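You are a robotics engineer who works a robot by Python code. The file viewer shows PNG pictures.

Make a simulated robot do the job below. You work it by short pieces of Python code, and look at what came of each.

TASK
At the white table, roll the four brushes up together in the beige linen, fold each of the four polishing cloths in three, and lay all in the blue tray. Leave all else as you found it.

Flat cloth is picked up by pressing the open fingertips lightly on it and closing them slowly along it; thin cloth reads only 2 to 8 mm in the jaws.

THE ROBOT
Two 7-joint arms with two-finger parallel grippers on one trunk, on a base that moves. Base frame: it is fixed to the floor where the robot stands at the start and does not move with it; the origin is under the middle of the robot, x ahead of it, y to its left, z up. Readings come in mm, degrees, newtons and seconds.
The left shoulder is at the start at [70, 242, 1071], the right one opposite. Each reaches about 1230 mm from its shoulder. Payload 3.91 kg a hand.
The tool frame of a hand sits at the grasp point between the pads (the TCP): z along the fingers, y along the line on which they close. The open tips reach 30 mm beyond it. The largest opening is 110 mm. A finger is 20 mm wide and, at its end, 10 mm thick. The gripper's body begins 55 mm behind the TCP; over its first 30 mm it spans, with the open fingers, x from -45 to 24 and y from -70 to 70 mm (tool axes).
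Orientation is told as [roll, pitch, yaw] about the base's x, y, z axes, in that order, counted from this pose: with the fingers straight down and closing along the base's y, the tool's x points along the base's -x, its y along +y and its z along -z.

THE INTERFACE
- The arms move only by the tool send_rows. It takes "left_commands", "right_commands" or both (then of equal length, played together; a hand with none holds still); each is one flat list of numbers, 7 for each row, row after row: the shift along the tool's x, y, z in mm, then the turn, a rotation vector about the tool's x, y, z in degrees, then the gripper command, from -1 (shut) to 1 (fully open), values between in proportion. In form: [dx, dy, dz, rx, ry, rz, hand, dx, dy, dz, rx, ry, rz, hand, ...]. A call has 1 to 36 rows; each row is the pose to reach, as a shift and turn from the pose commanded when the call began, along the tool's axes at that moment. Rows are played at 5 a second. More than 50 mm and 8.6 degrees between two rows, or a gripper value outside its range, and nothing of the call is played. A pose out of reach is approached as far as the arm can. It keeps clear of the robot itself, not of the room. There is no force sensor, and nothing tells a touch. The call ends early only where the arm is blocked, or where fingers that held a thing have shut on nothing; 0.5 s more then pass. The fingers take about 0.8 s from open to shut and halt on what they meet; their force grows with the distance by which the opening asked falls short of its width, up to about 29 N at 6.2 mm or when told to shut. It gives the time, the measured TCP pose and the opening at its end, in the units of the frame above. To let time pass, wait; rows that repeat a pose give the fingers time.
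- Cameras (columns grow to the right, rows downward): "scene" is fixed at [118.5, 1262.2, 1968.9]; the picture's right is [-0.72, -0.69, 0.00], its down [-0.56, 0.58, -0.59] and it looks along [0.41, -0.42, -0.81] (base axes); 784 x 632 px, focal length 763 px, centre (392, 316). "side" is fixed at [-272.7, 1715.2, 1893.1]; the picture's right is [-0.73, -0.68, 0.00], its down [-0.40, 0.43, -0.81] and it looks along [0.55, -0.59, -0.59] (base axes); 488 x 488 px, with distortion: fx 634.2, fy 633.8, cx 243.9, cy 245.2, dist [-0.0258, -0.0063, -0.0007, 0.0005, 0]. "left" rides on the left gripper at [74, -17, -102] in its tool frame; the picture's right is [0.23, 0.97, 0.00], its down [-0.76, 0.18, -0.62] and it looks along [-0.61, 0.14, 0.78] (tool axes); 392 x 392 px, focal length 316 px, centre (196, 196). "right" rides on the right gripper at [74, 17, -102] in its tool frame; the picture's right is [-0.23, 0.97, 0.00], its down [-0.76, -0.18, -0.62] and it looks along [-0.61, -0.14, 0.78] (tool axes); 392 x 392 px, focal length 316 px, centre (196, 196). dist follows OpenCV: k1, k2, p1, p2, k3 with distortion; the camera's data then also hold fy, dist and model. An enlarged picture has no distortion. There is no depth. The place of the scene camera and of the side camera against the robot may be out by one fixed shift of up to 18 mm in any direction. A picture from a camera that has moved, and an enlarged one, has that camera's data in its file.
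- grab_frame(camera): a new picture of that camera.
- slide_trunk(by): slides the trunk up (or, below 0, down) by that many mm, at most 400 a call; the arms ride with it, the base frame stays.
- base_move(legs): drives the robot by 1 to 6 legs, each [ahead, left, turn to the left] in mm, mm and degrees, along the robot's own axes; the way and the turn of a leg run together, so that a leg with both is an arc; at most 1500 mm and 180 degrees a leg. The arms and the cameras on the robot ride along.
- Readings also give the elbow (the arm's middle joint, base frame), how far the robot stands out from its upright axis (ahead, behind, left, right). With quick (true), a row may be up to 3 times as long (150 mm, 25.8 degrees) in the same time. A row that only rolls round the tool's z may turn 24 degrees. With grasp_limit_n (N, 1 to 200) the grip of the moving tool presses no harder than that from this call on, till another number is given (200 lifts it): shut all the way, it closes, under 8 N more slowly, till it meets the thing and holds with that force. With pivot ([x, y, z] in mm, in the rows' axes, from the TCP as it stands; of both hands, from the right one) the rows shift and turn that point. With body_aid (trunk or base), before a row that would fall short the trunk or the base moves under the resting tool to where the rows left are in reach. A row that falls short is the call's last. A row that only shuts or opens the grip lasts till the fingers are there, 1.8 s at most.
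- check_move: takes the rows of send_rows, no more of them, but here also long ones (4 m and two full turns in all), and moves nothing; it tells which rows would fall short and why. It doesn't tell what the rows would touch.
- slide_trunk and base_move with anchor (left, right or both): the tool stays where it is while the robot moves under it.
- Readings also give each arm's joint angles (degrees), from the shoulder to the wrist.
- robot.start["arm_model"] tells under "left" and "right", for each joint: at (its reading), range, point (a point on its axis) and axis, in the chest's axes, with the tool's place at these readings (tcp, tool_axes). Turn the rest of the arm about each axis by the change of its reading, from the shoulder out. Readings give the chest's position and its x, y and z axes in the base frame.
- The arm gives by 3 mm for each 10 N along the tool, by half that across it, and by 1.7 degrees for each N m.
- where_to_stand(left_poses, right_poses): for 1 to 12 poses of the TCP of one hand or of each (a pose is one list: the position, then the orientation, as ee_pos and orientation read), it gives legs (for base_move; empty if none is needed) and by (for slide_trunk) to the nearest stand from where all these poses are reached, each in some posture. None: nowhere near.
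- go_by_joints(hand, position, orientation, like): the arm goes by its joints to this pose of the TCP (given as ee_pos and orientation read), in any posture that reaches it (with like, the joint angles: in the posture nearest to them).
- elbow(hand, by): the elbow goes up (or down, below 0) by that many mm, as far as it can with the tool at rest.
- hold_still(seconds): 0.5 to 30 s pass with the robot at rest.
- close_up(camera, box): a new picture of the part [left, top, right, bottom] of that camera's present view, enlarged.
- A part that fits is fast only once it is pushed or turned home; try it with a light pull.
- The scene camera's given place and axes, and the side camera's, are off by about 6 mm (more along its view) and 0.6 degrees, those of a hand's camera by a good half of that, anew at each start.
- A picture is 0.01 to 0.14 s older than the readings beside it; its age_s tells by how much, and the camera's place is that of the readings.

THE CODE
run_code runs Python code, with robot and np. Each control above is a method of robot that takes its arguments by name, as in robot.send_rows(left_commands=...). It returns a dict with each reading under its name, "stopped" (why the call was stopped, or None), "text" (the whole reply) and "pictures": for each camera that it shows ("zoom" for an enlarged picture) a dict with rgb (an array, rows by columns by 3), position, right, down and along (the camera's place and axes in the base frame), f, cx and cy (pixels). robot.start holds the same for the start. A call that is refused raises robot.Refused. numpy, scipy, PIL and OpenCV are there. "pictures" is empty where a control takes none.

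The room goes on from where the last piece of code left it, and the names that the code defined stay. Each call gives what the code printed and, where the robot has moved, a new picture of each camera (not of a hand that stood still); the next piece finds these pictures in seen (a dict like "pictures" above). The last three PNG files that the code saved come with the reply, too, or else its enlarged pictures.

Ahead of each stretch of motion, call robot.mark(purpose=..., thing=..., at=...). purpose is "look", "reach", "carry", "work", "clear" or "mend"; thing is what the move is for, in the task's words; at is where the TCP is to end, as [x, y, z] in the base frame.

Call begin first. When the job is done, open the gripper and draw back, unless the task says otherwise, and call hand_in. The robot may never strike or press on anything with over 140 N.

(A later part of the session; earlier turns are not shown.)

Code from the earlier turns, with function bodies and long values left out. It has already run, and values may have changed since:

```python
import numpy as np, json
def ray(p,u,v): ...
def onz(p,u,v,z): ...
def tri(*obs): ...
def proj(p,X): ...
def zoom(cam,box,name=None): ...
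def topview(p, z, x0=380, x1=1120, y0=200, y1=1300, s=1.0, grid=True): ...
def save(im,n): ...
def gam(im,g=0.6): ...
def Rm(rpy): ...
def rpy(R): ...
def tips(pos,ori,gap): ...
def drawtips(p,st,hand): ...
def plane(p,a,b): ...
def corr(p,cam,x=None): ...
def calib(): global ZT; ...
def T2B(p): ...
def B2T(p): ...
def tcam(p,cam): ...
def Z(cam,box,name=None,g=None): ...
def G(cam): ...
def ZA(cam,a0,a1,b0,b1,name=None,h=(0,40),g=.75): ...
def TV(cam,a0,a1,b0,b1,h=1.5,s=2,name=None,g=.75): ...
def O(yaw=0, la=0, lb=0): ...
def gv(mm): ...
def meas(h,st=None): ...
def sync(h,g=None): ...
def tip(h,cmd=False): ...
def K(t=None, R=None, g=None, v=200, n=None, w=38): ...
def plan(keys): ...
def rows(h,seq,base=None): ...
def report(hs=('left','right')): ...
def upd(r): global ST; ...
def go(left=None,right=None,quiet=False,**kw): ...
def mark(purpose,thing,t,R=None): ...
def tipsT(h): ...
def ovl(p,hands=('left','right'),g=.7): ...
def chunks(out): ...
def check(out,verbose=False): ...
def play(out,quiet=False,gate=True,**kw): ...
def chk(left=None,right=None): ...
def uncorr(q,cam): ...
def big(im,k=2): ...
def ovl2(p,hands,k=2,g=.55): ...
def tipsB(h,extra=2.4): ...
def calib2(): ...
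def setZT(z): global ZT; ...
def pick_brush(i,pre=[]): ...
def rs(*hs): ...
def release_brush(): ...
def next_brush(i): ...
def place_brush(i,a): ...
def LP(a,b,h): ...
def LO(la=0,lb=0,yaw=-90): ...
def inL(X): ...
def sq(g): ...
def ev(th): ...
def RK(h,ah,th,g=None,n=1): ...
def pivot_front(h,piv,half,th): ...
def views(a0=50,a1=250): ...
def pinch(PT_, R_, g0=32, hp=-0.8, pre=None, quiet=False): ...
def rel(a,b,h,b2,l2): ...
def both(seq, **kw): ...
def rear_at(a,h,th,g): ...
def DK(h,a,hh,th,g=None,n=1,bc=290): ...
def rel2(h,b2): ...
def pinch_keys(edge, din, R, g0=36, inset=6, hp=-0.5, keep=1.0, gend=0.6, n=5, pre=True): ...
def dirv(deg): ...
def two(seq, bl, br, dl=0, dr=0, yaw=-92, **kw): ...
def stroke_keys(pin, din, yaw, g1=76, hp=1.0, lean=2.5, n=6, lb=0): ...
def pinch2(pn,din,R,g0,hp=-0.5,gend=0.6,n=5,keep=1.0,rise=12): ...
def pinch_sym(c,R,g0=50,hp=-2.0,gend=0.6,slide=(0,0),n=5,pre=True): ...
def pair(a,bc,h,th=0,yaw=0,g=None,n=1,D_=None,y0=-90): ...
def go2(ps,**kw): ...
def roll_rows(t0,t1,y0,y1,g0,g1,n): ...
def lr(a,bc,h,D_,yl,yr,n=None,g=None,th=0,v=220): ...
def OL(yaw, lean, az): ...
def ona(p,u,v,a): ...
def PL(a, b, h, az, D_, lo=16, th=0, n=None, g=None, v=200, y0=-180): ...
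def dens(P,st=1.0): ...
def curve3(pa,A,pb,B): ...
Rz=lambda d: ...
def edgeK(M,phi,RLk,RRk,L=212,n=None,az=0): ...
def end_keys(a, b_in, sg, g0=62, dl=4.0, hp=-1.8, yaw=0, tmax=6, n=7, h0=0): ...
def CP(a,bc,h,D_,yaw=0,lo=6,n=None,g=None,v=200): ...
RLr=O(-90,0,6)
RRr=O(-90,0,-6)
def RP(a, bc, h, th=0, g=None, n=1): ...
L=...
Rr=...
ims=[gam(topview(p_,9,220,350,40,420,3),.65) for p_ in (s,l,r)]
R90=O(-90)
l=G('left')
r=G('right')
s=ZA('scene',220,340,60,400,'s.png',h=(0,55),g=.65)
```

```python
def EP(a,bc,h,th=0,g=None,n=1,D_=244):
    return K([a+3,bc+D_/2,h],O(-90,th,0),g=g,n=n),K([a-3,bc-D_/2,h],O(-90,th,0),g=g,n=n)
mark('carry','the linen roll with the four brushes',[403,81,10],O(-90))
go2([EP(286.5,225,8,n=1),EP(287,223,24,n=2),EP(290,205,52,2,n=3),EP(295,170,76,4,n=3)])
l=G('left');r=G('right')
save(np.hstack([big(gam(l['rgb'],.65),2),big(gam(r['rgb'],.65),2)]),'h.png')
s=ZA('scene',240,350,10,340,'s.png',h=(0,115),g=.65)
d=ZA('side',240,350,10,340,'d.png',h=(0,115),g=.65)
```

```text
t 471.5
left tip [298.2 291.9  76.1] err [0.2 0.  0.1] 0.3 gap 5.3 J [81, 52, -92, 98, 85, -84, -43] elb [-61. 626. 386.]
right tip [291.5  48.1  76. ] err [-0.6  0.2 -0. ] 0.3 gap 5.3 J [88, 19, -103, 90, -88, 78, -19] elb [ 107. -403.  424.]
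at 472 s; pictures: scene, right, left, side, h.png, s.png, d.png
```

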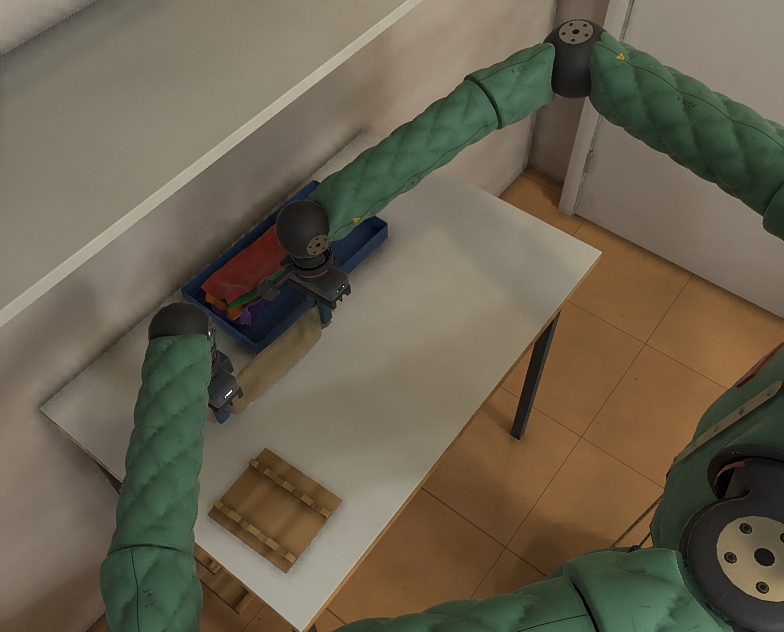

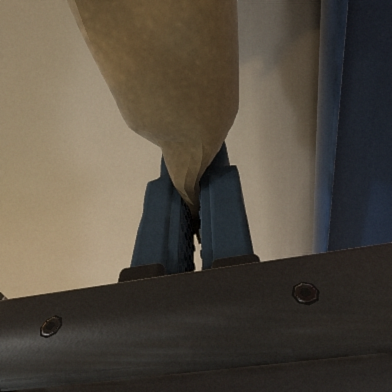

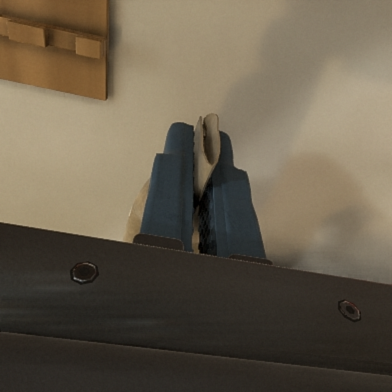

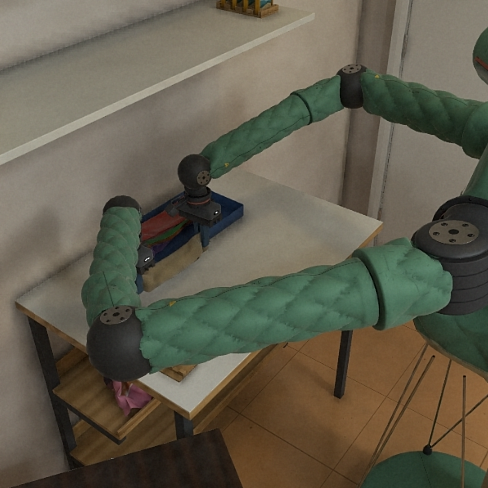

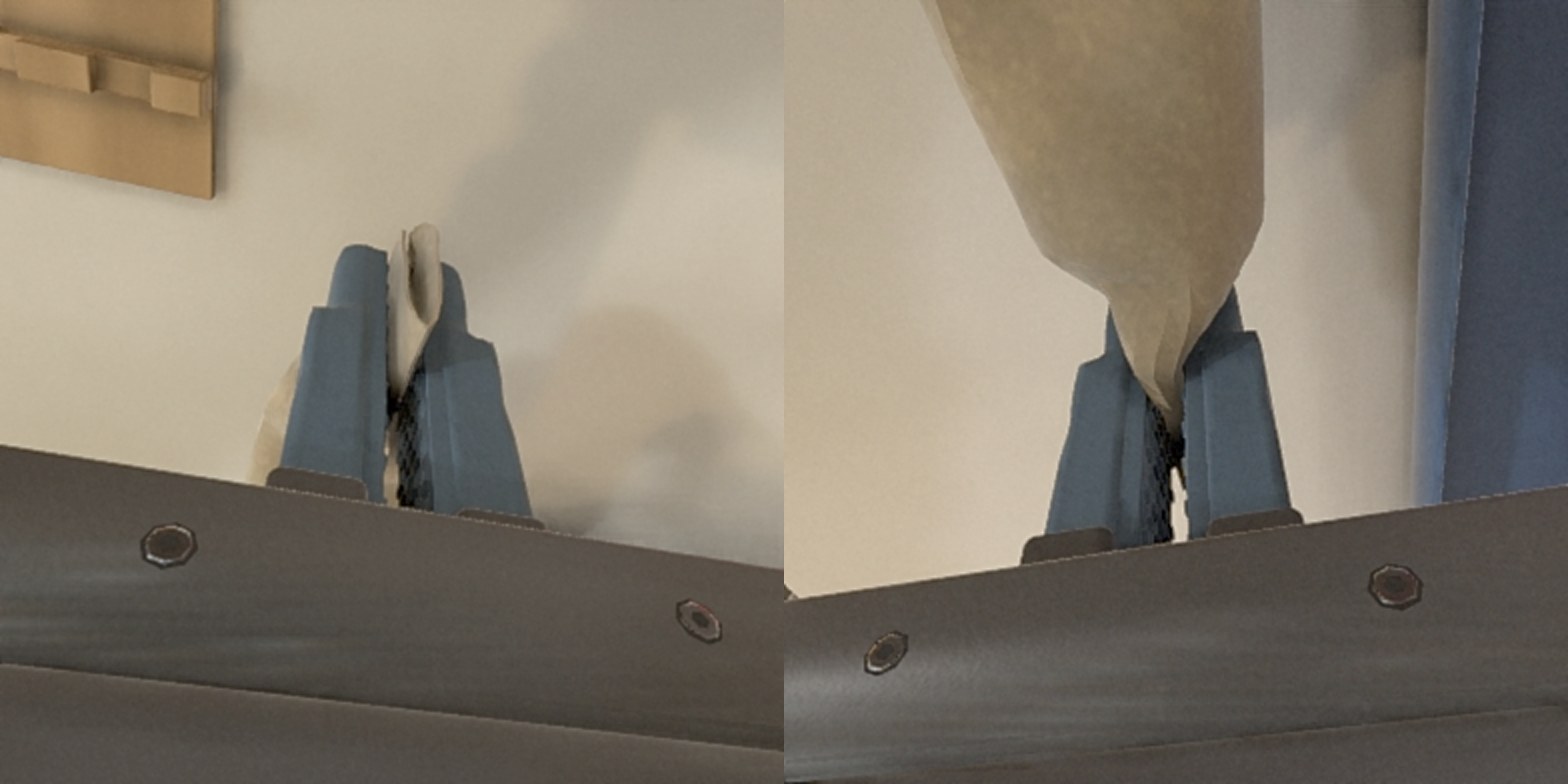

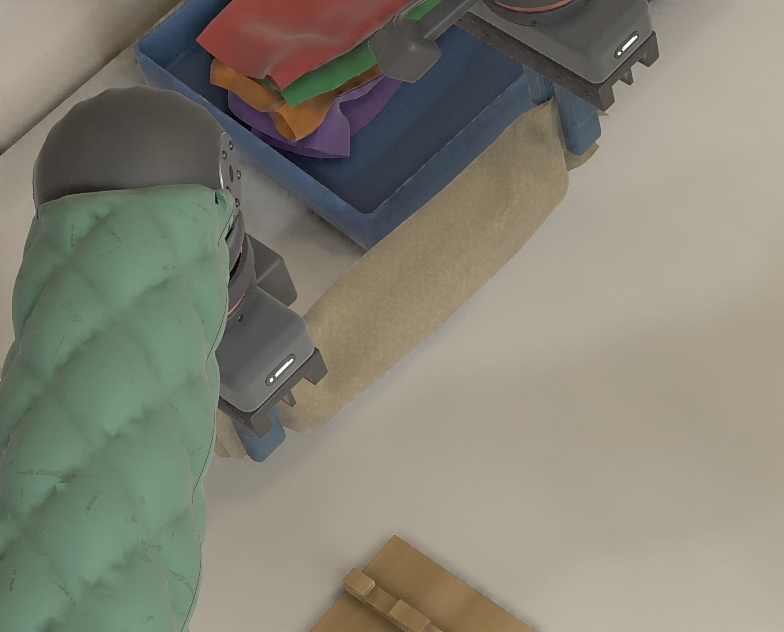

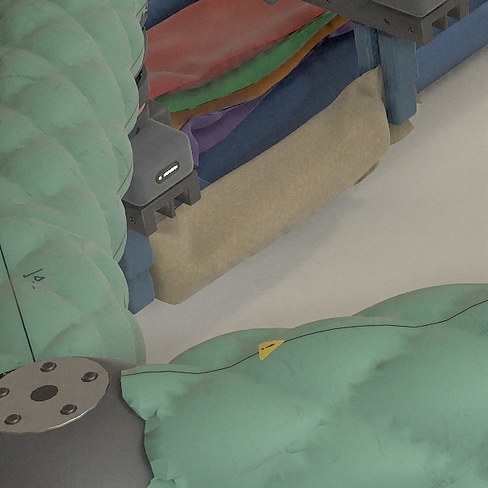

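```python
P=[EP(312,100,104,6,n=3),EP(352,15,114,8,n=4),EP(412,-33,110,9,n=3),EP(440,-41,92,10,n=2),EP(442,-41,76,10,n=2)]
P2=[EP(440,-41,62,10,n=1),EP(431,-41,47,10,n=1),EP(419,-41,32,10,n=1),EP(408,-41,19,10,n=1),EP(401,-41,10,10,n=2)]
ok=chk(left=[p_[0] for p_ in P+P2],right=[p_[1] for p_ in P+P2])
if ok:
    go2(P)
    l=G('left');r=G('right')
    save(np.hstack([big(gam(l['rgb'],.65),2),big(gam(r['rgb'],.65),2)]),'h.png')
    s=ZA('scene',350,500,-230,150,'s.png',h=(0,110))
    d=ZA('side',350,500,-230,150,'d.png',h=(0,110))
```

```text
20 rows: every row is in reach
t 475.9
left tip [444.5  82.   76.4] err [-0.4  1.1  0.4] 0.3 gap 5.3 J [82, 23, -91, 67, 91, -90, -46] elb [ 88. 401. 370.]
right tip [ 439.1 -162.6   76.4] err [0.1 0.6 0.5] 0.4 gap 5.3 J [88, 26, -102, 70, -81, 84, -48] elb [  84. -469.  418.]
at 476 s; pictures: scene, right, left, side, h.png, s.png, d.png
```

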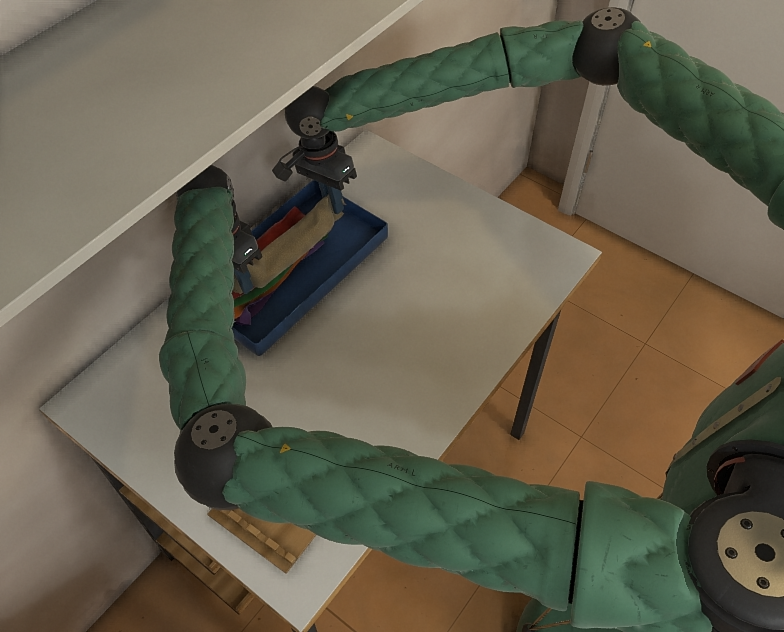

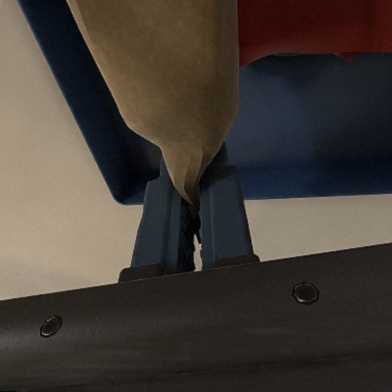

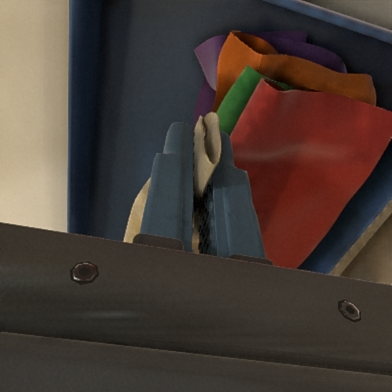

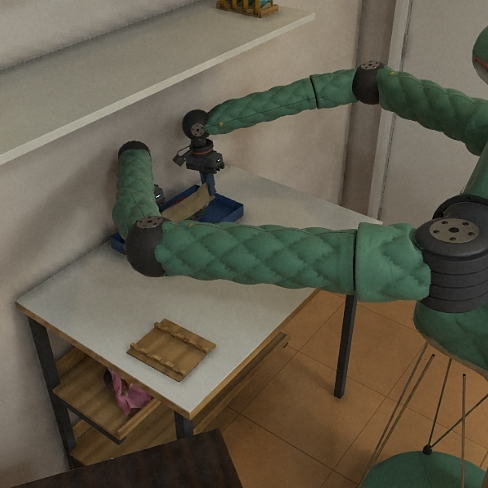

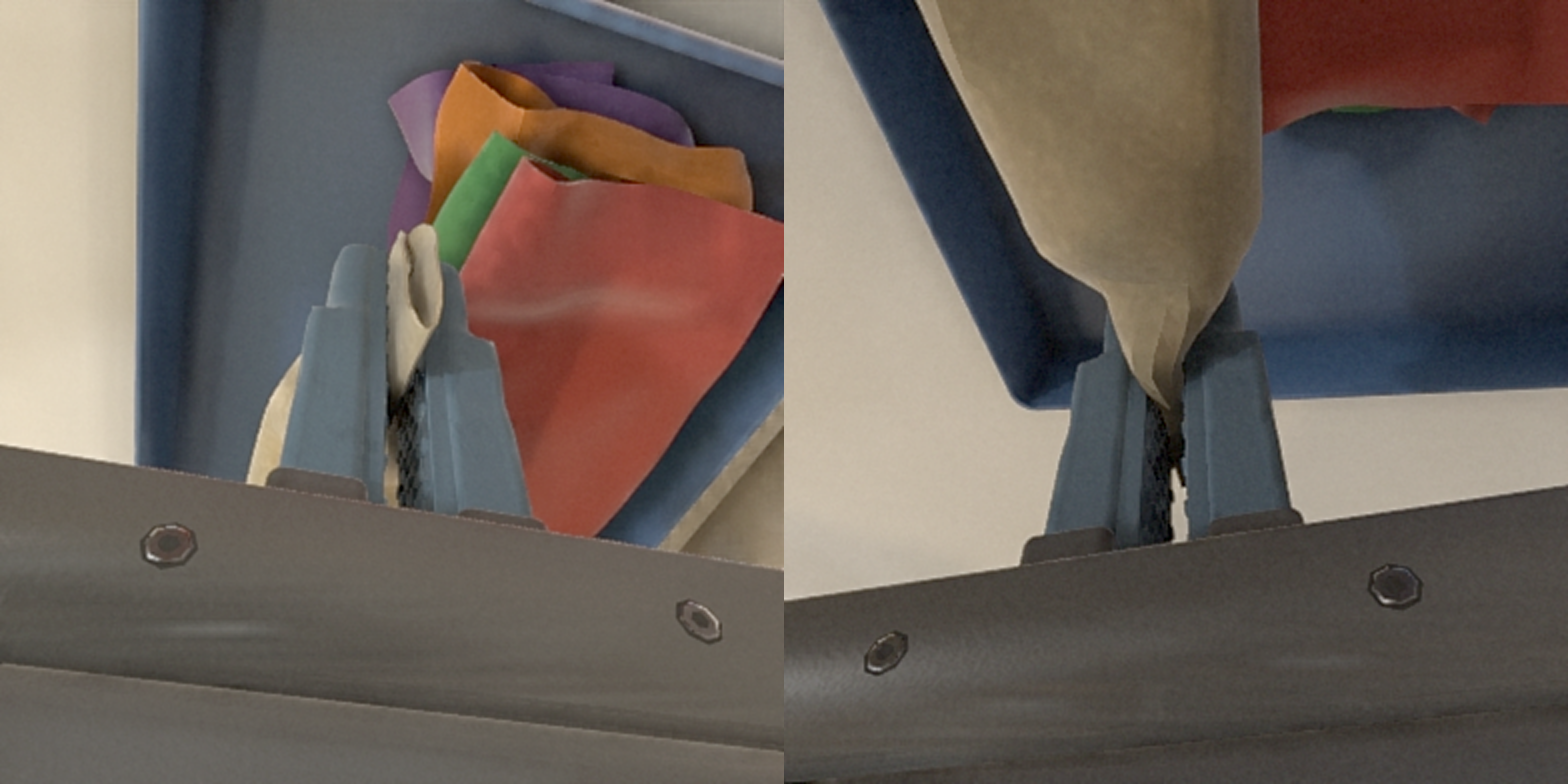

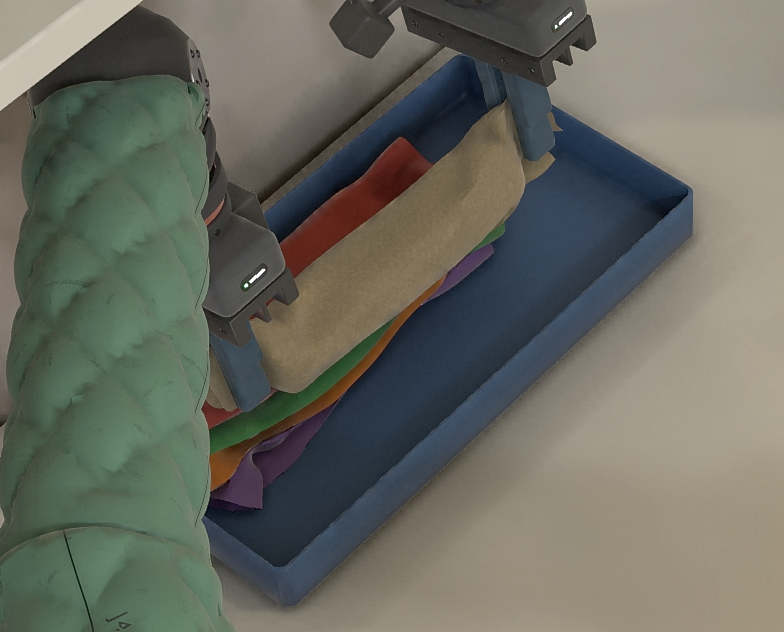

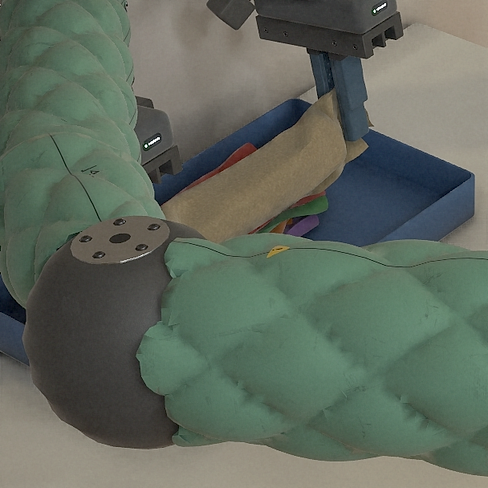

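```python
P2=[EP(437,-41,63,10,n=1),EP(427,-41,49,10,n=1),EP(416,-41,35,10,n=1),EP(407,-41,21,10,n=1),EP(401,-41,10.5,10,n=2)]
go2(P2)
l=G('left');r=G('right')
save(np.hstack([big(gam(l['rgb'],.65),2),big(gam(r['rgb'],.65),2)]),'h.png')
s=ZA('scene',350,560,-230,150,'s.png',h=(0,60))
d=ZA('side',350,560,-230,150,'d.png',h=(0,60))
```

```text
t 477.7
left tip [403.4  82.3  11.2] err [-0.5  1.4  0.7] 0.2 gap 5.3 J [78, 25, -93, 72, 89, -85, -43] elb [ 75. 422. 338.]
right tip [ 398.2 -163.2   11.2] err [ 0.3 -0.2  0.7] 0.3 gap 5.3 J [84, 29, -104, 75, -84, 80, -44] elb [  73. -489.  386.]
at 478 s; pictures: scene, right, left, side, h.png, s.png, d.png
```

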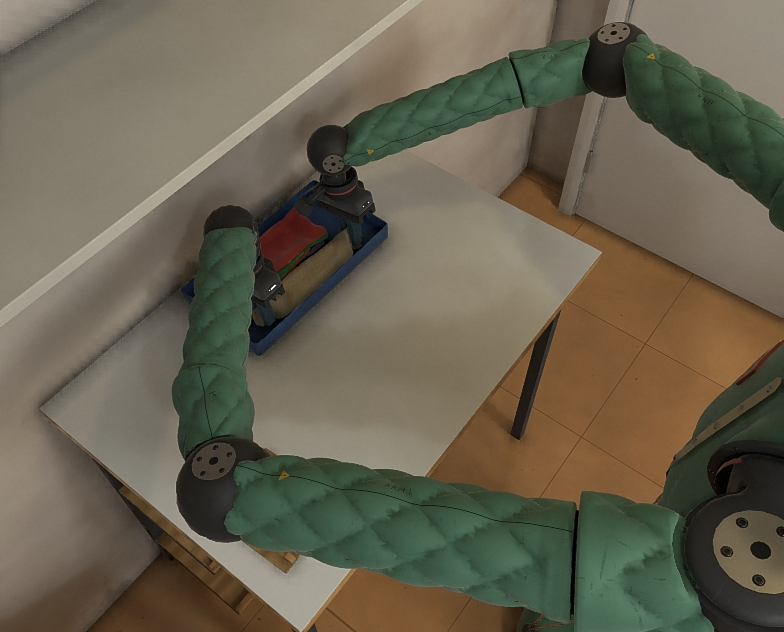

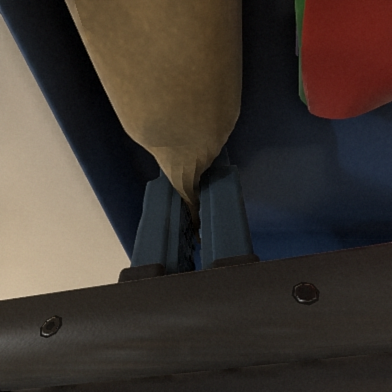

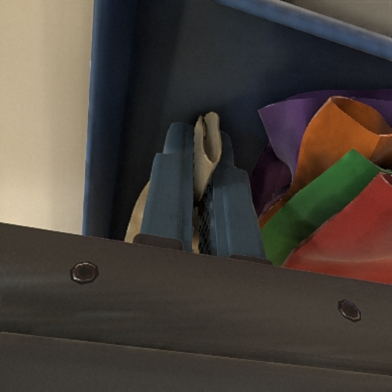

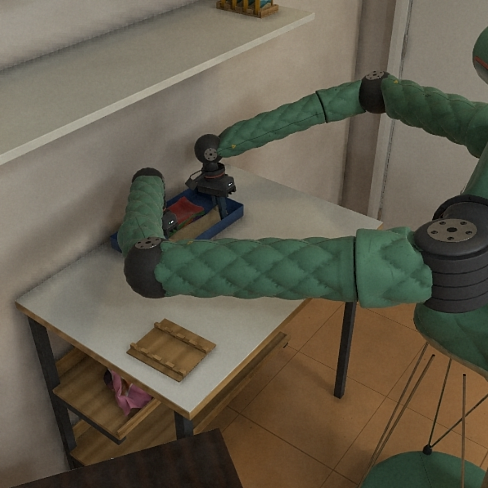

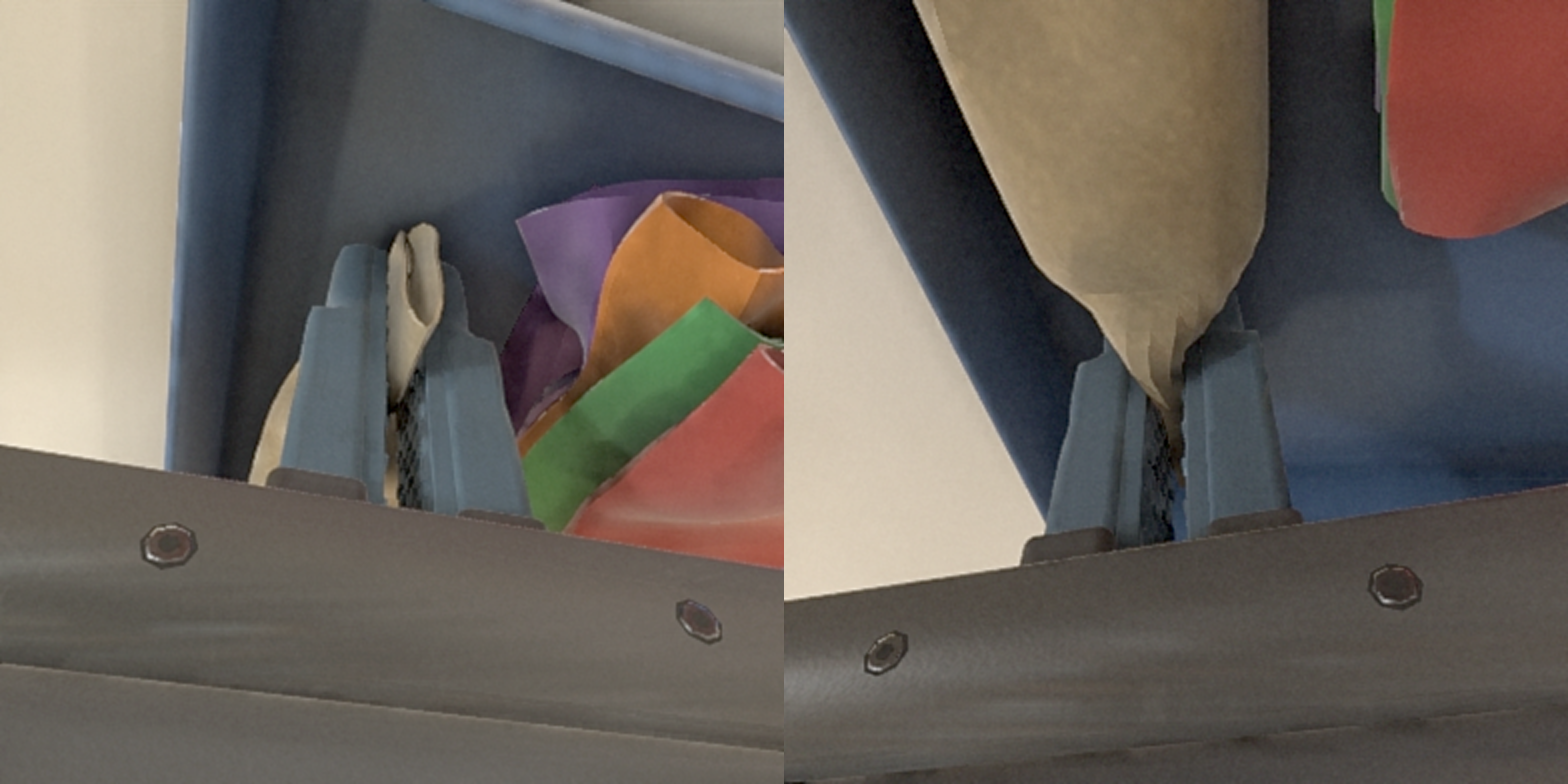

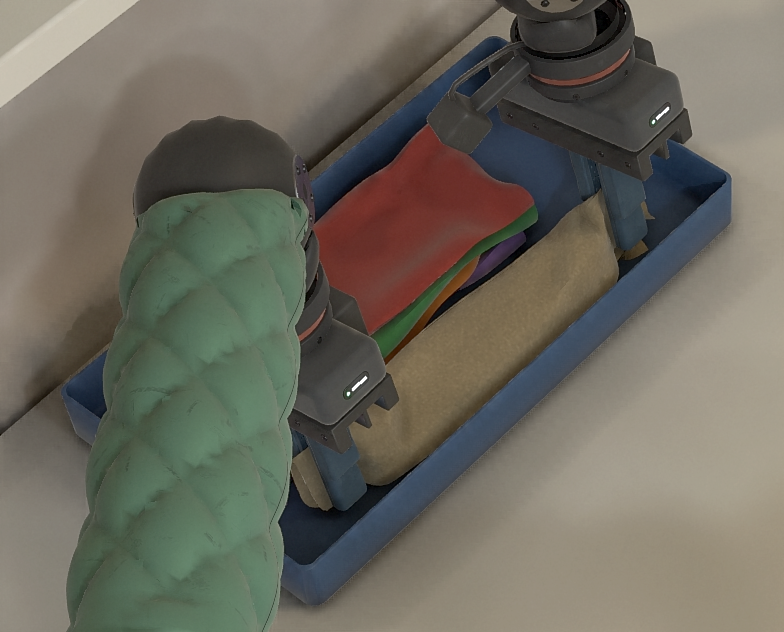

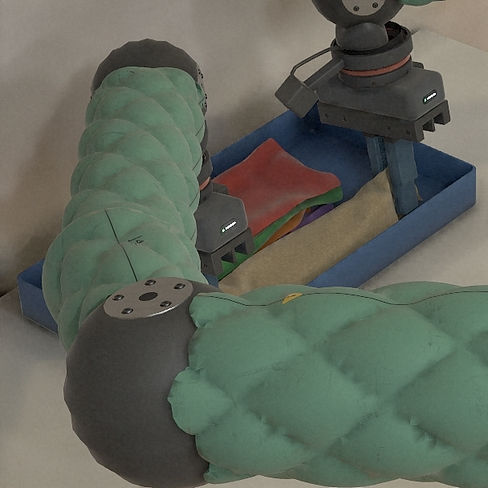

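```python
mark('clear','the linen roll with the four brushes',[408,100,80],O(-90))
P3=[EP(402,-41,12.5,10,g=20,n=1),EP(403,-41,16,10,g=36,n=1),EP(404,-41,21,9,g=46,n=1),EP(405,-41,28,8,g=48,n=1,D_=254),EP(406,-41,42,7,g=50,n=1,D_=270),EP(406,-41,60,6,g=56,n=1,D_=284),EP(404,-41,82,5,g=70,n=1,D_=294)]
go2(P3,grasp_limit_n=200)
l=G('left');r=G('right')
save(np.hstack([big(gam(l['rgb'],.65),2),big(gam(r['rgb'],.65),2)]),'h.png')
s=ZA('scene',350,560,-230,150,'s.png',h=(0,60))
d=ZA('side',350,560,-230,150,'d.png',h=(0,60))
```

```text
t 479.7
left tip [407.3 106.8  81.5] err [ 0.3  0.8 -0.5] 0.2 gap 70.3 J [82, 30, -92, 79, 88, -86, -41] elb [ 65. 460. 378.]
right tip [ 401.5 -187.9   82. ] err [0.6 0.  0. ] 0.3 gap 70.3 J [89, 33, -103, 81, -85, 79, -42] elb [  57. -526.  430.]
at 480 s; pictures: scene, right, left, side, h.png, s.png, d.png
```

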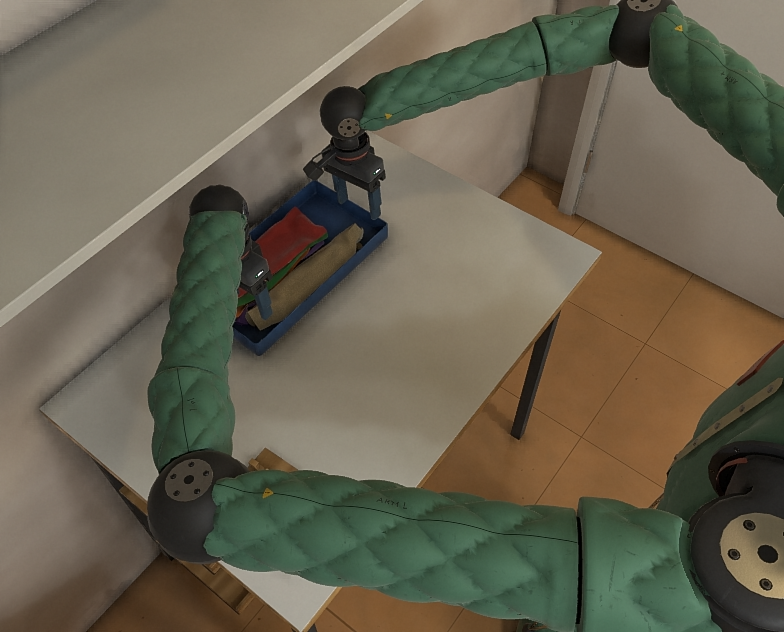

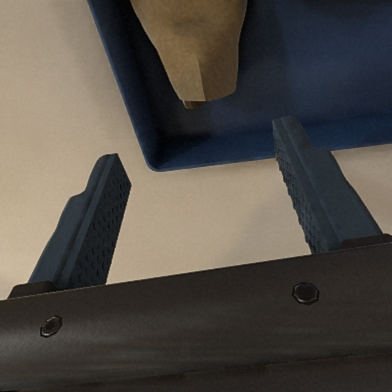

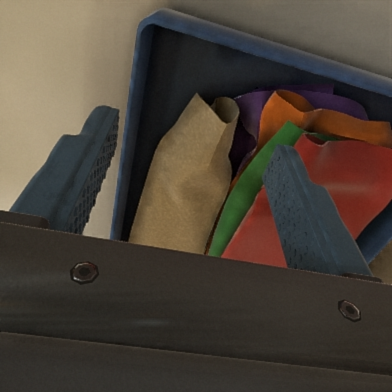

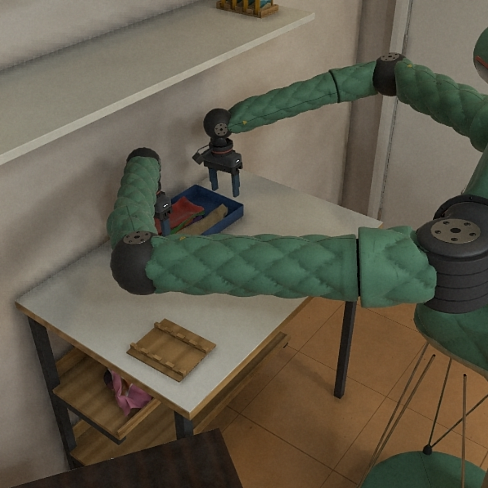

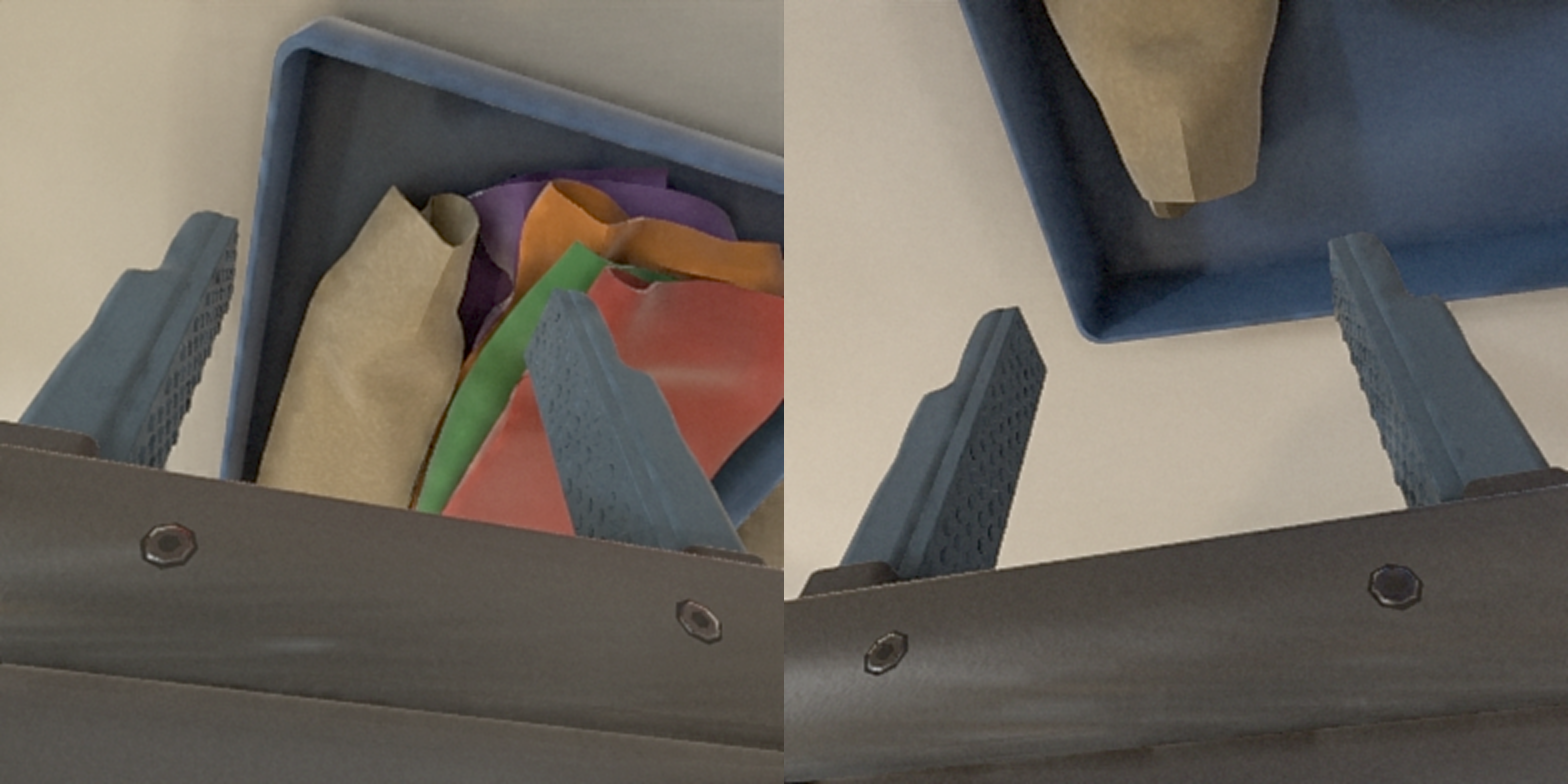

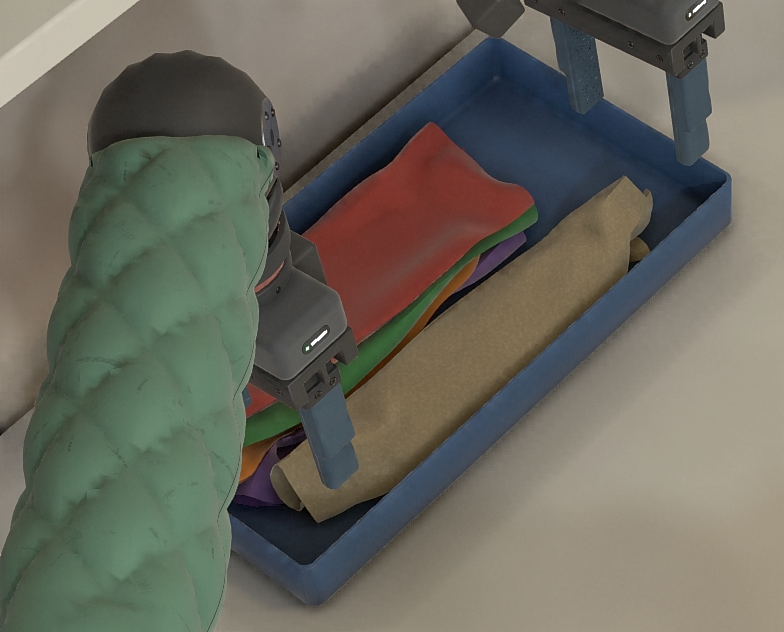

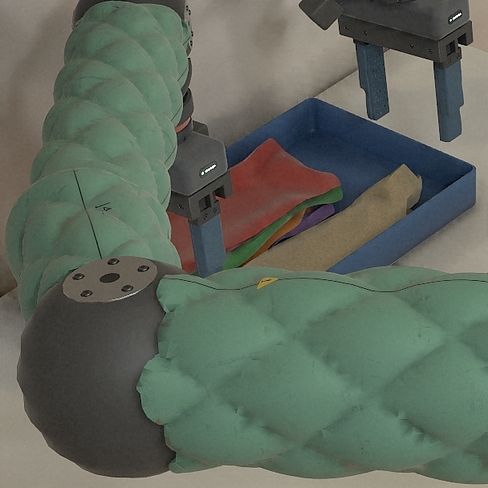

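```python
zl=Z('left',[140,70,270,200],None,.6)
zr=Z('right',[130,0,260,130],None,.6)
save(np.hstack([big(gam(zl['rgb'],.6),2),big(gam(zr['rgb'],.6),2)]),'h.png')
s1=ZA('scene',365,445,50,125,'s1.png',h=(5,45),g=.6)
s2=ZA('scene',360,440,-205,-130,'s2.png',h=(5,45),g=.6)
```

```text
at 480 s; pictures: h.png, s1.png, s2.png
```

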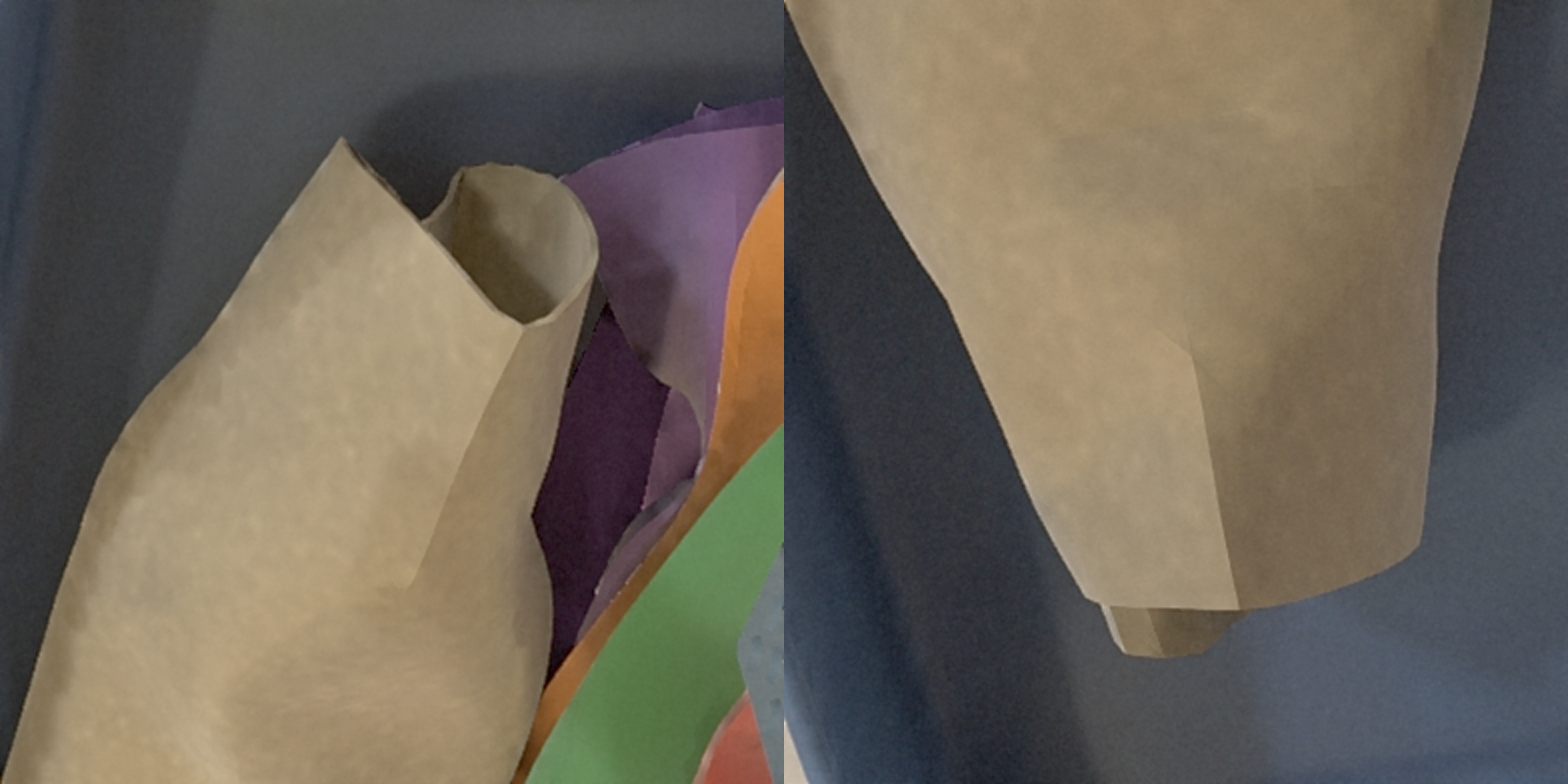

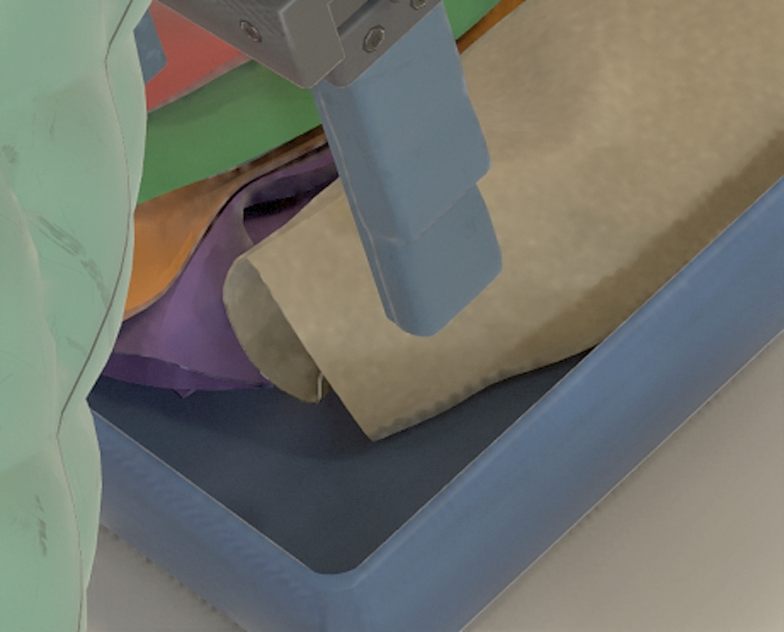

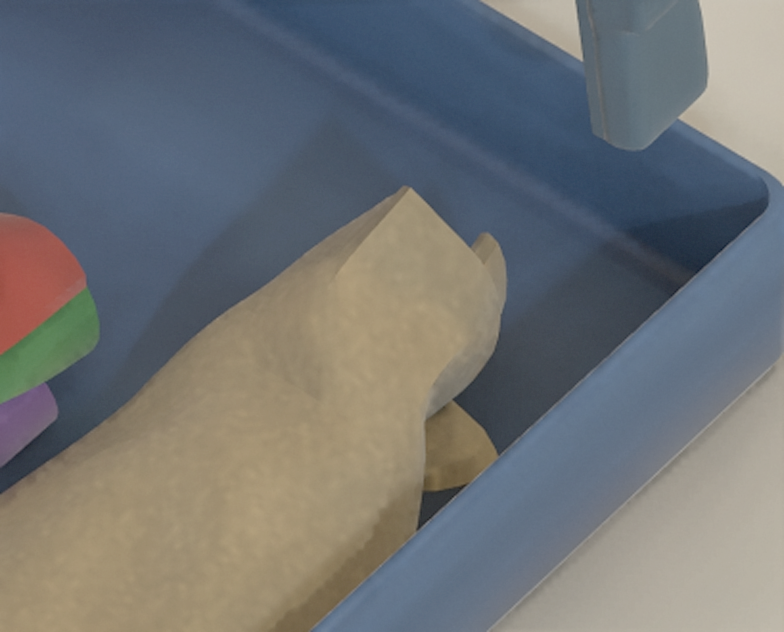

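```python
mark('clear','the blue tray with roll and cloths',[130,330,190],O(-90))
L=[K([340,160,135],O(-90,2,0),g=95,n=3),K([130,330,190],O(-90,0,0),g=110,n=7)]
Rr=[K([335,-215,135],O(-90,2,0),g=95,n=3),K([130,-300,190],O(-90,0,0),g=110,n=7)]
if chk(left=L,right=Rr):
    go(left=L,right=Rr)
    s=ZA('scene',350,570,-230,150,'s.png',h=(0,50))
    d=ZA('side',350,570,-230,150,'d.png',h=(0,50))
    TV('scene',340,580,-240,160,h=25,s=3,name='tv.png')
```

```text
10 rows: every row is in reach
t 482.9
left tip [127.1 330.5 191.1] err [-3.   0.5  1.1] 0.1 gap 107.5 J [87, 70, -90, 125, 87, -88, -35] elb [-199.  718.  436.]
right tip [ 128.7 -300.3  191.2] err [-1.2 -0.4  1.2] 0.3 gap 108.1 J [98, 63, -103, 126, -91, 82, -27] elb [-137. -726.  480.]
at 483 s; pictures: scene, right, left, side, s.png, d.png, tv.png
```

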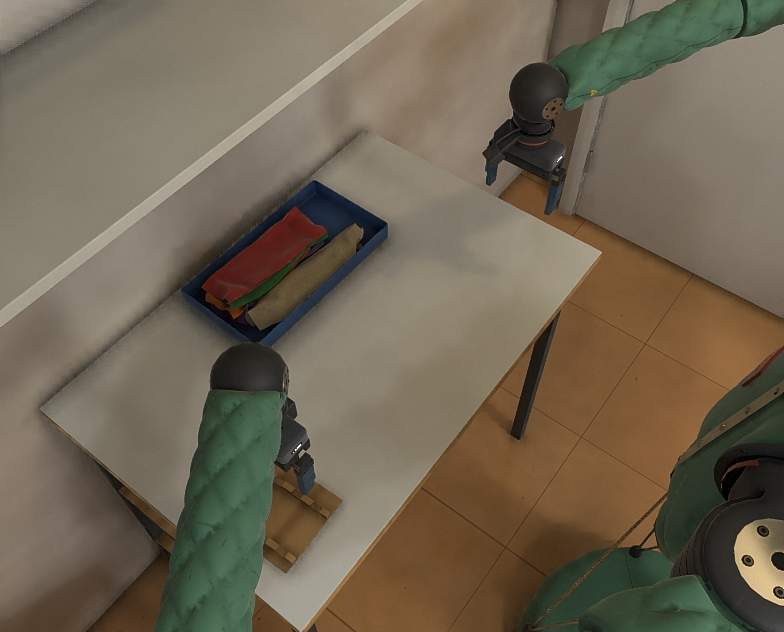

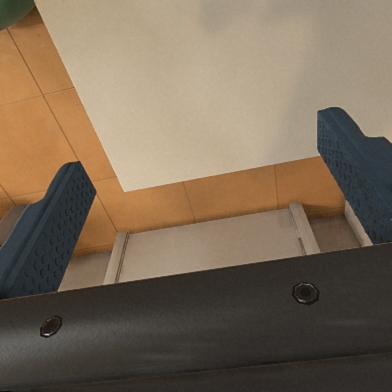

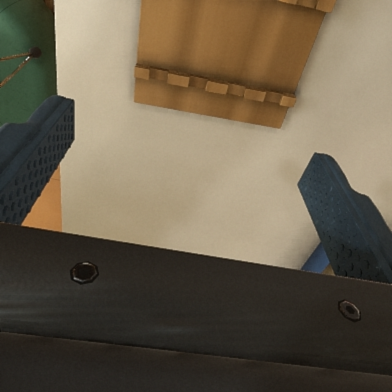

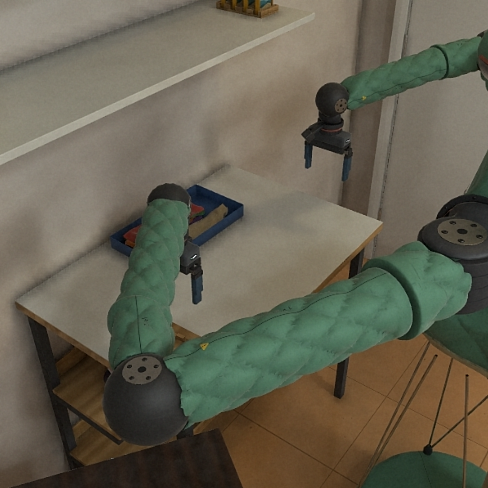

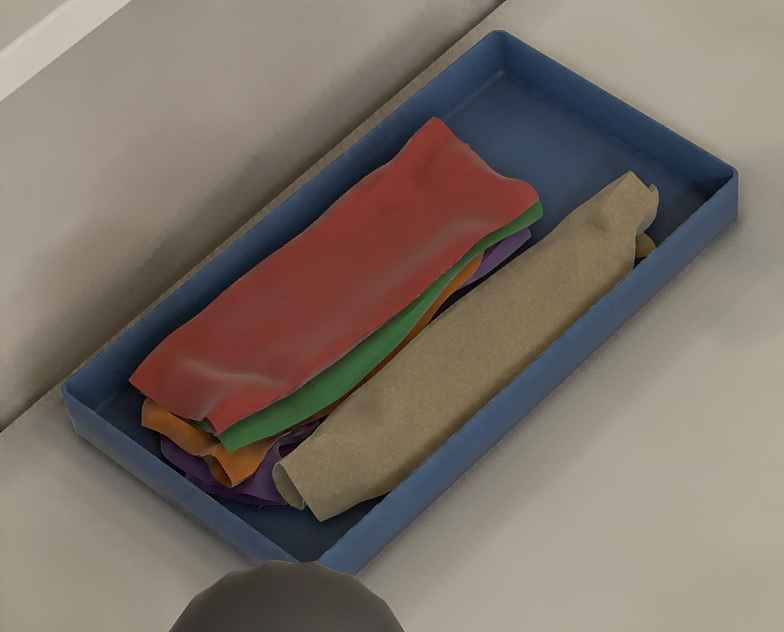

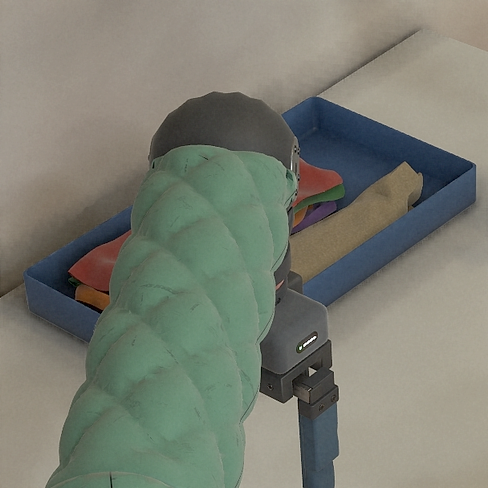

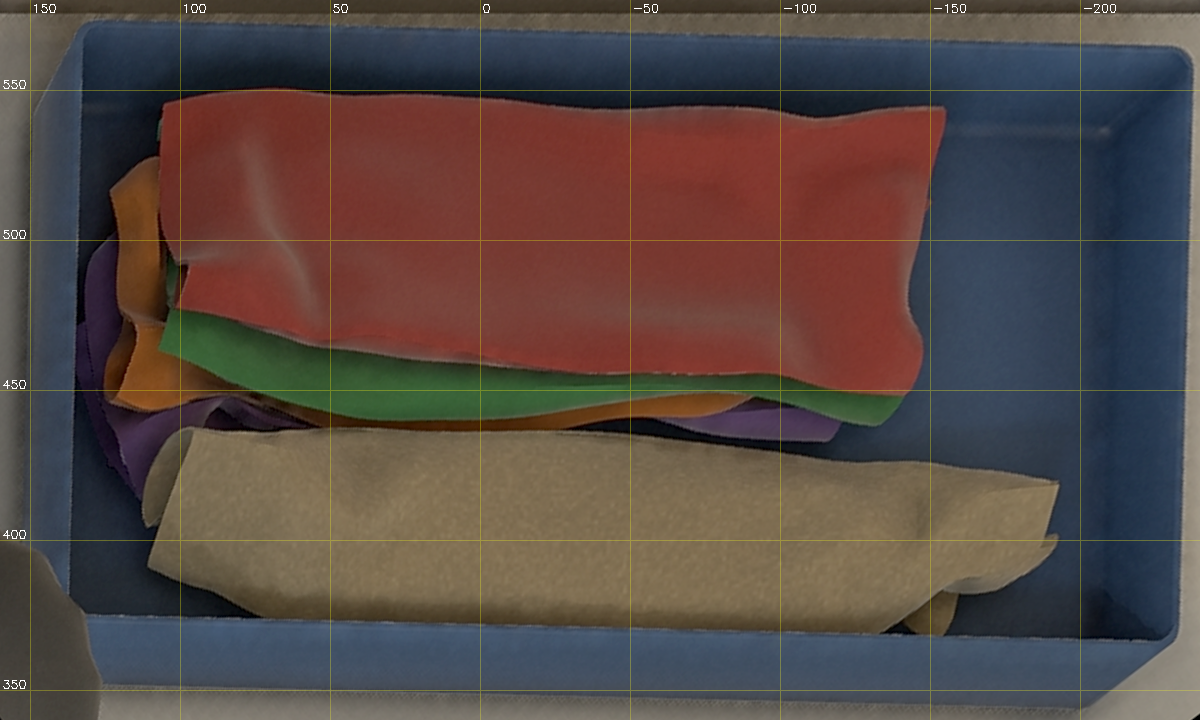

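```python
p0=robot.start['pictures']['scene']['rgb'];p1=robot.grab_frame(camera='scene')['pictures']['scene']['rgb']
save(np.hstack([gam(p0,.75),gam(p1,.75)]),'cmp.png')
q0=robot.start['pictures']['side']['rgb'];q1=robot.grab_frame(camera='side')['pictures']['side']['rgb']
save(np.hstack([gam(q0,.75),gam(q1,.75)]),'cmp2.png')
```

```text
at 483 s; pictures: cmp.png, cmp2.png
```

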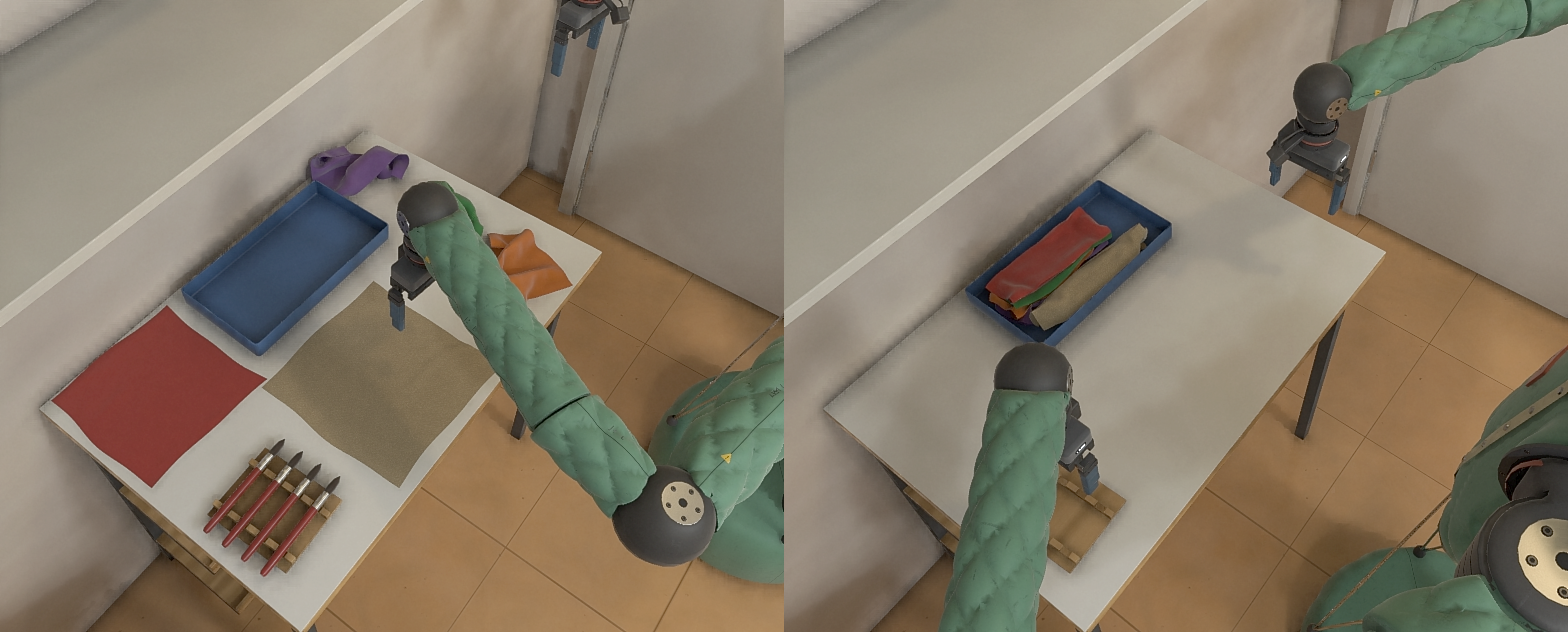

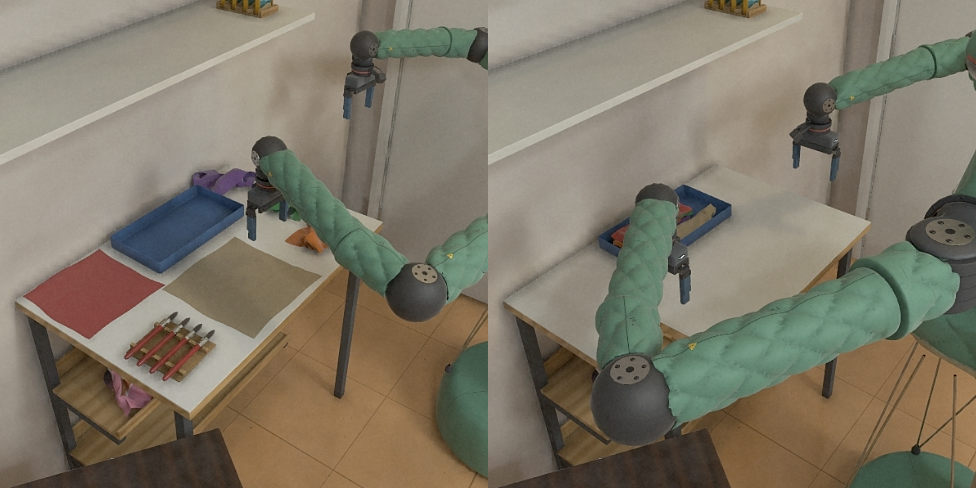

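Request:
hand_in()

```text
Handed in.
```

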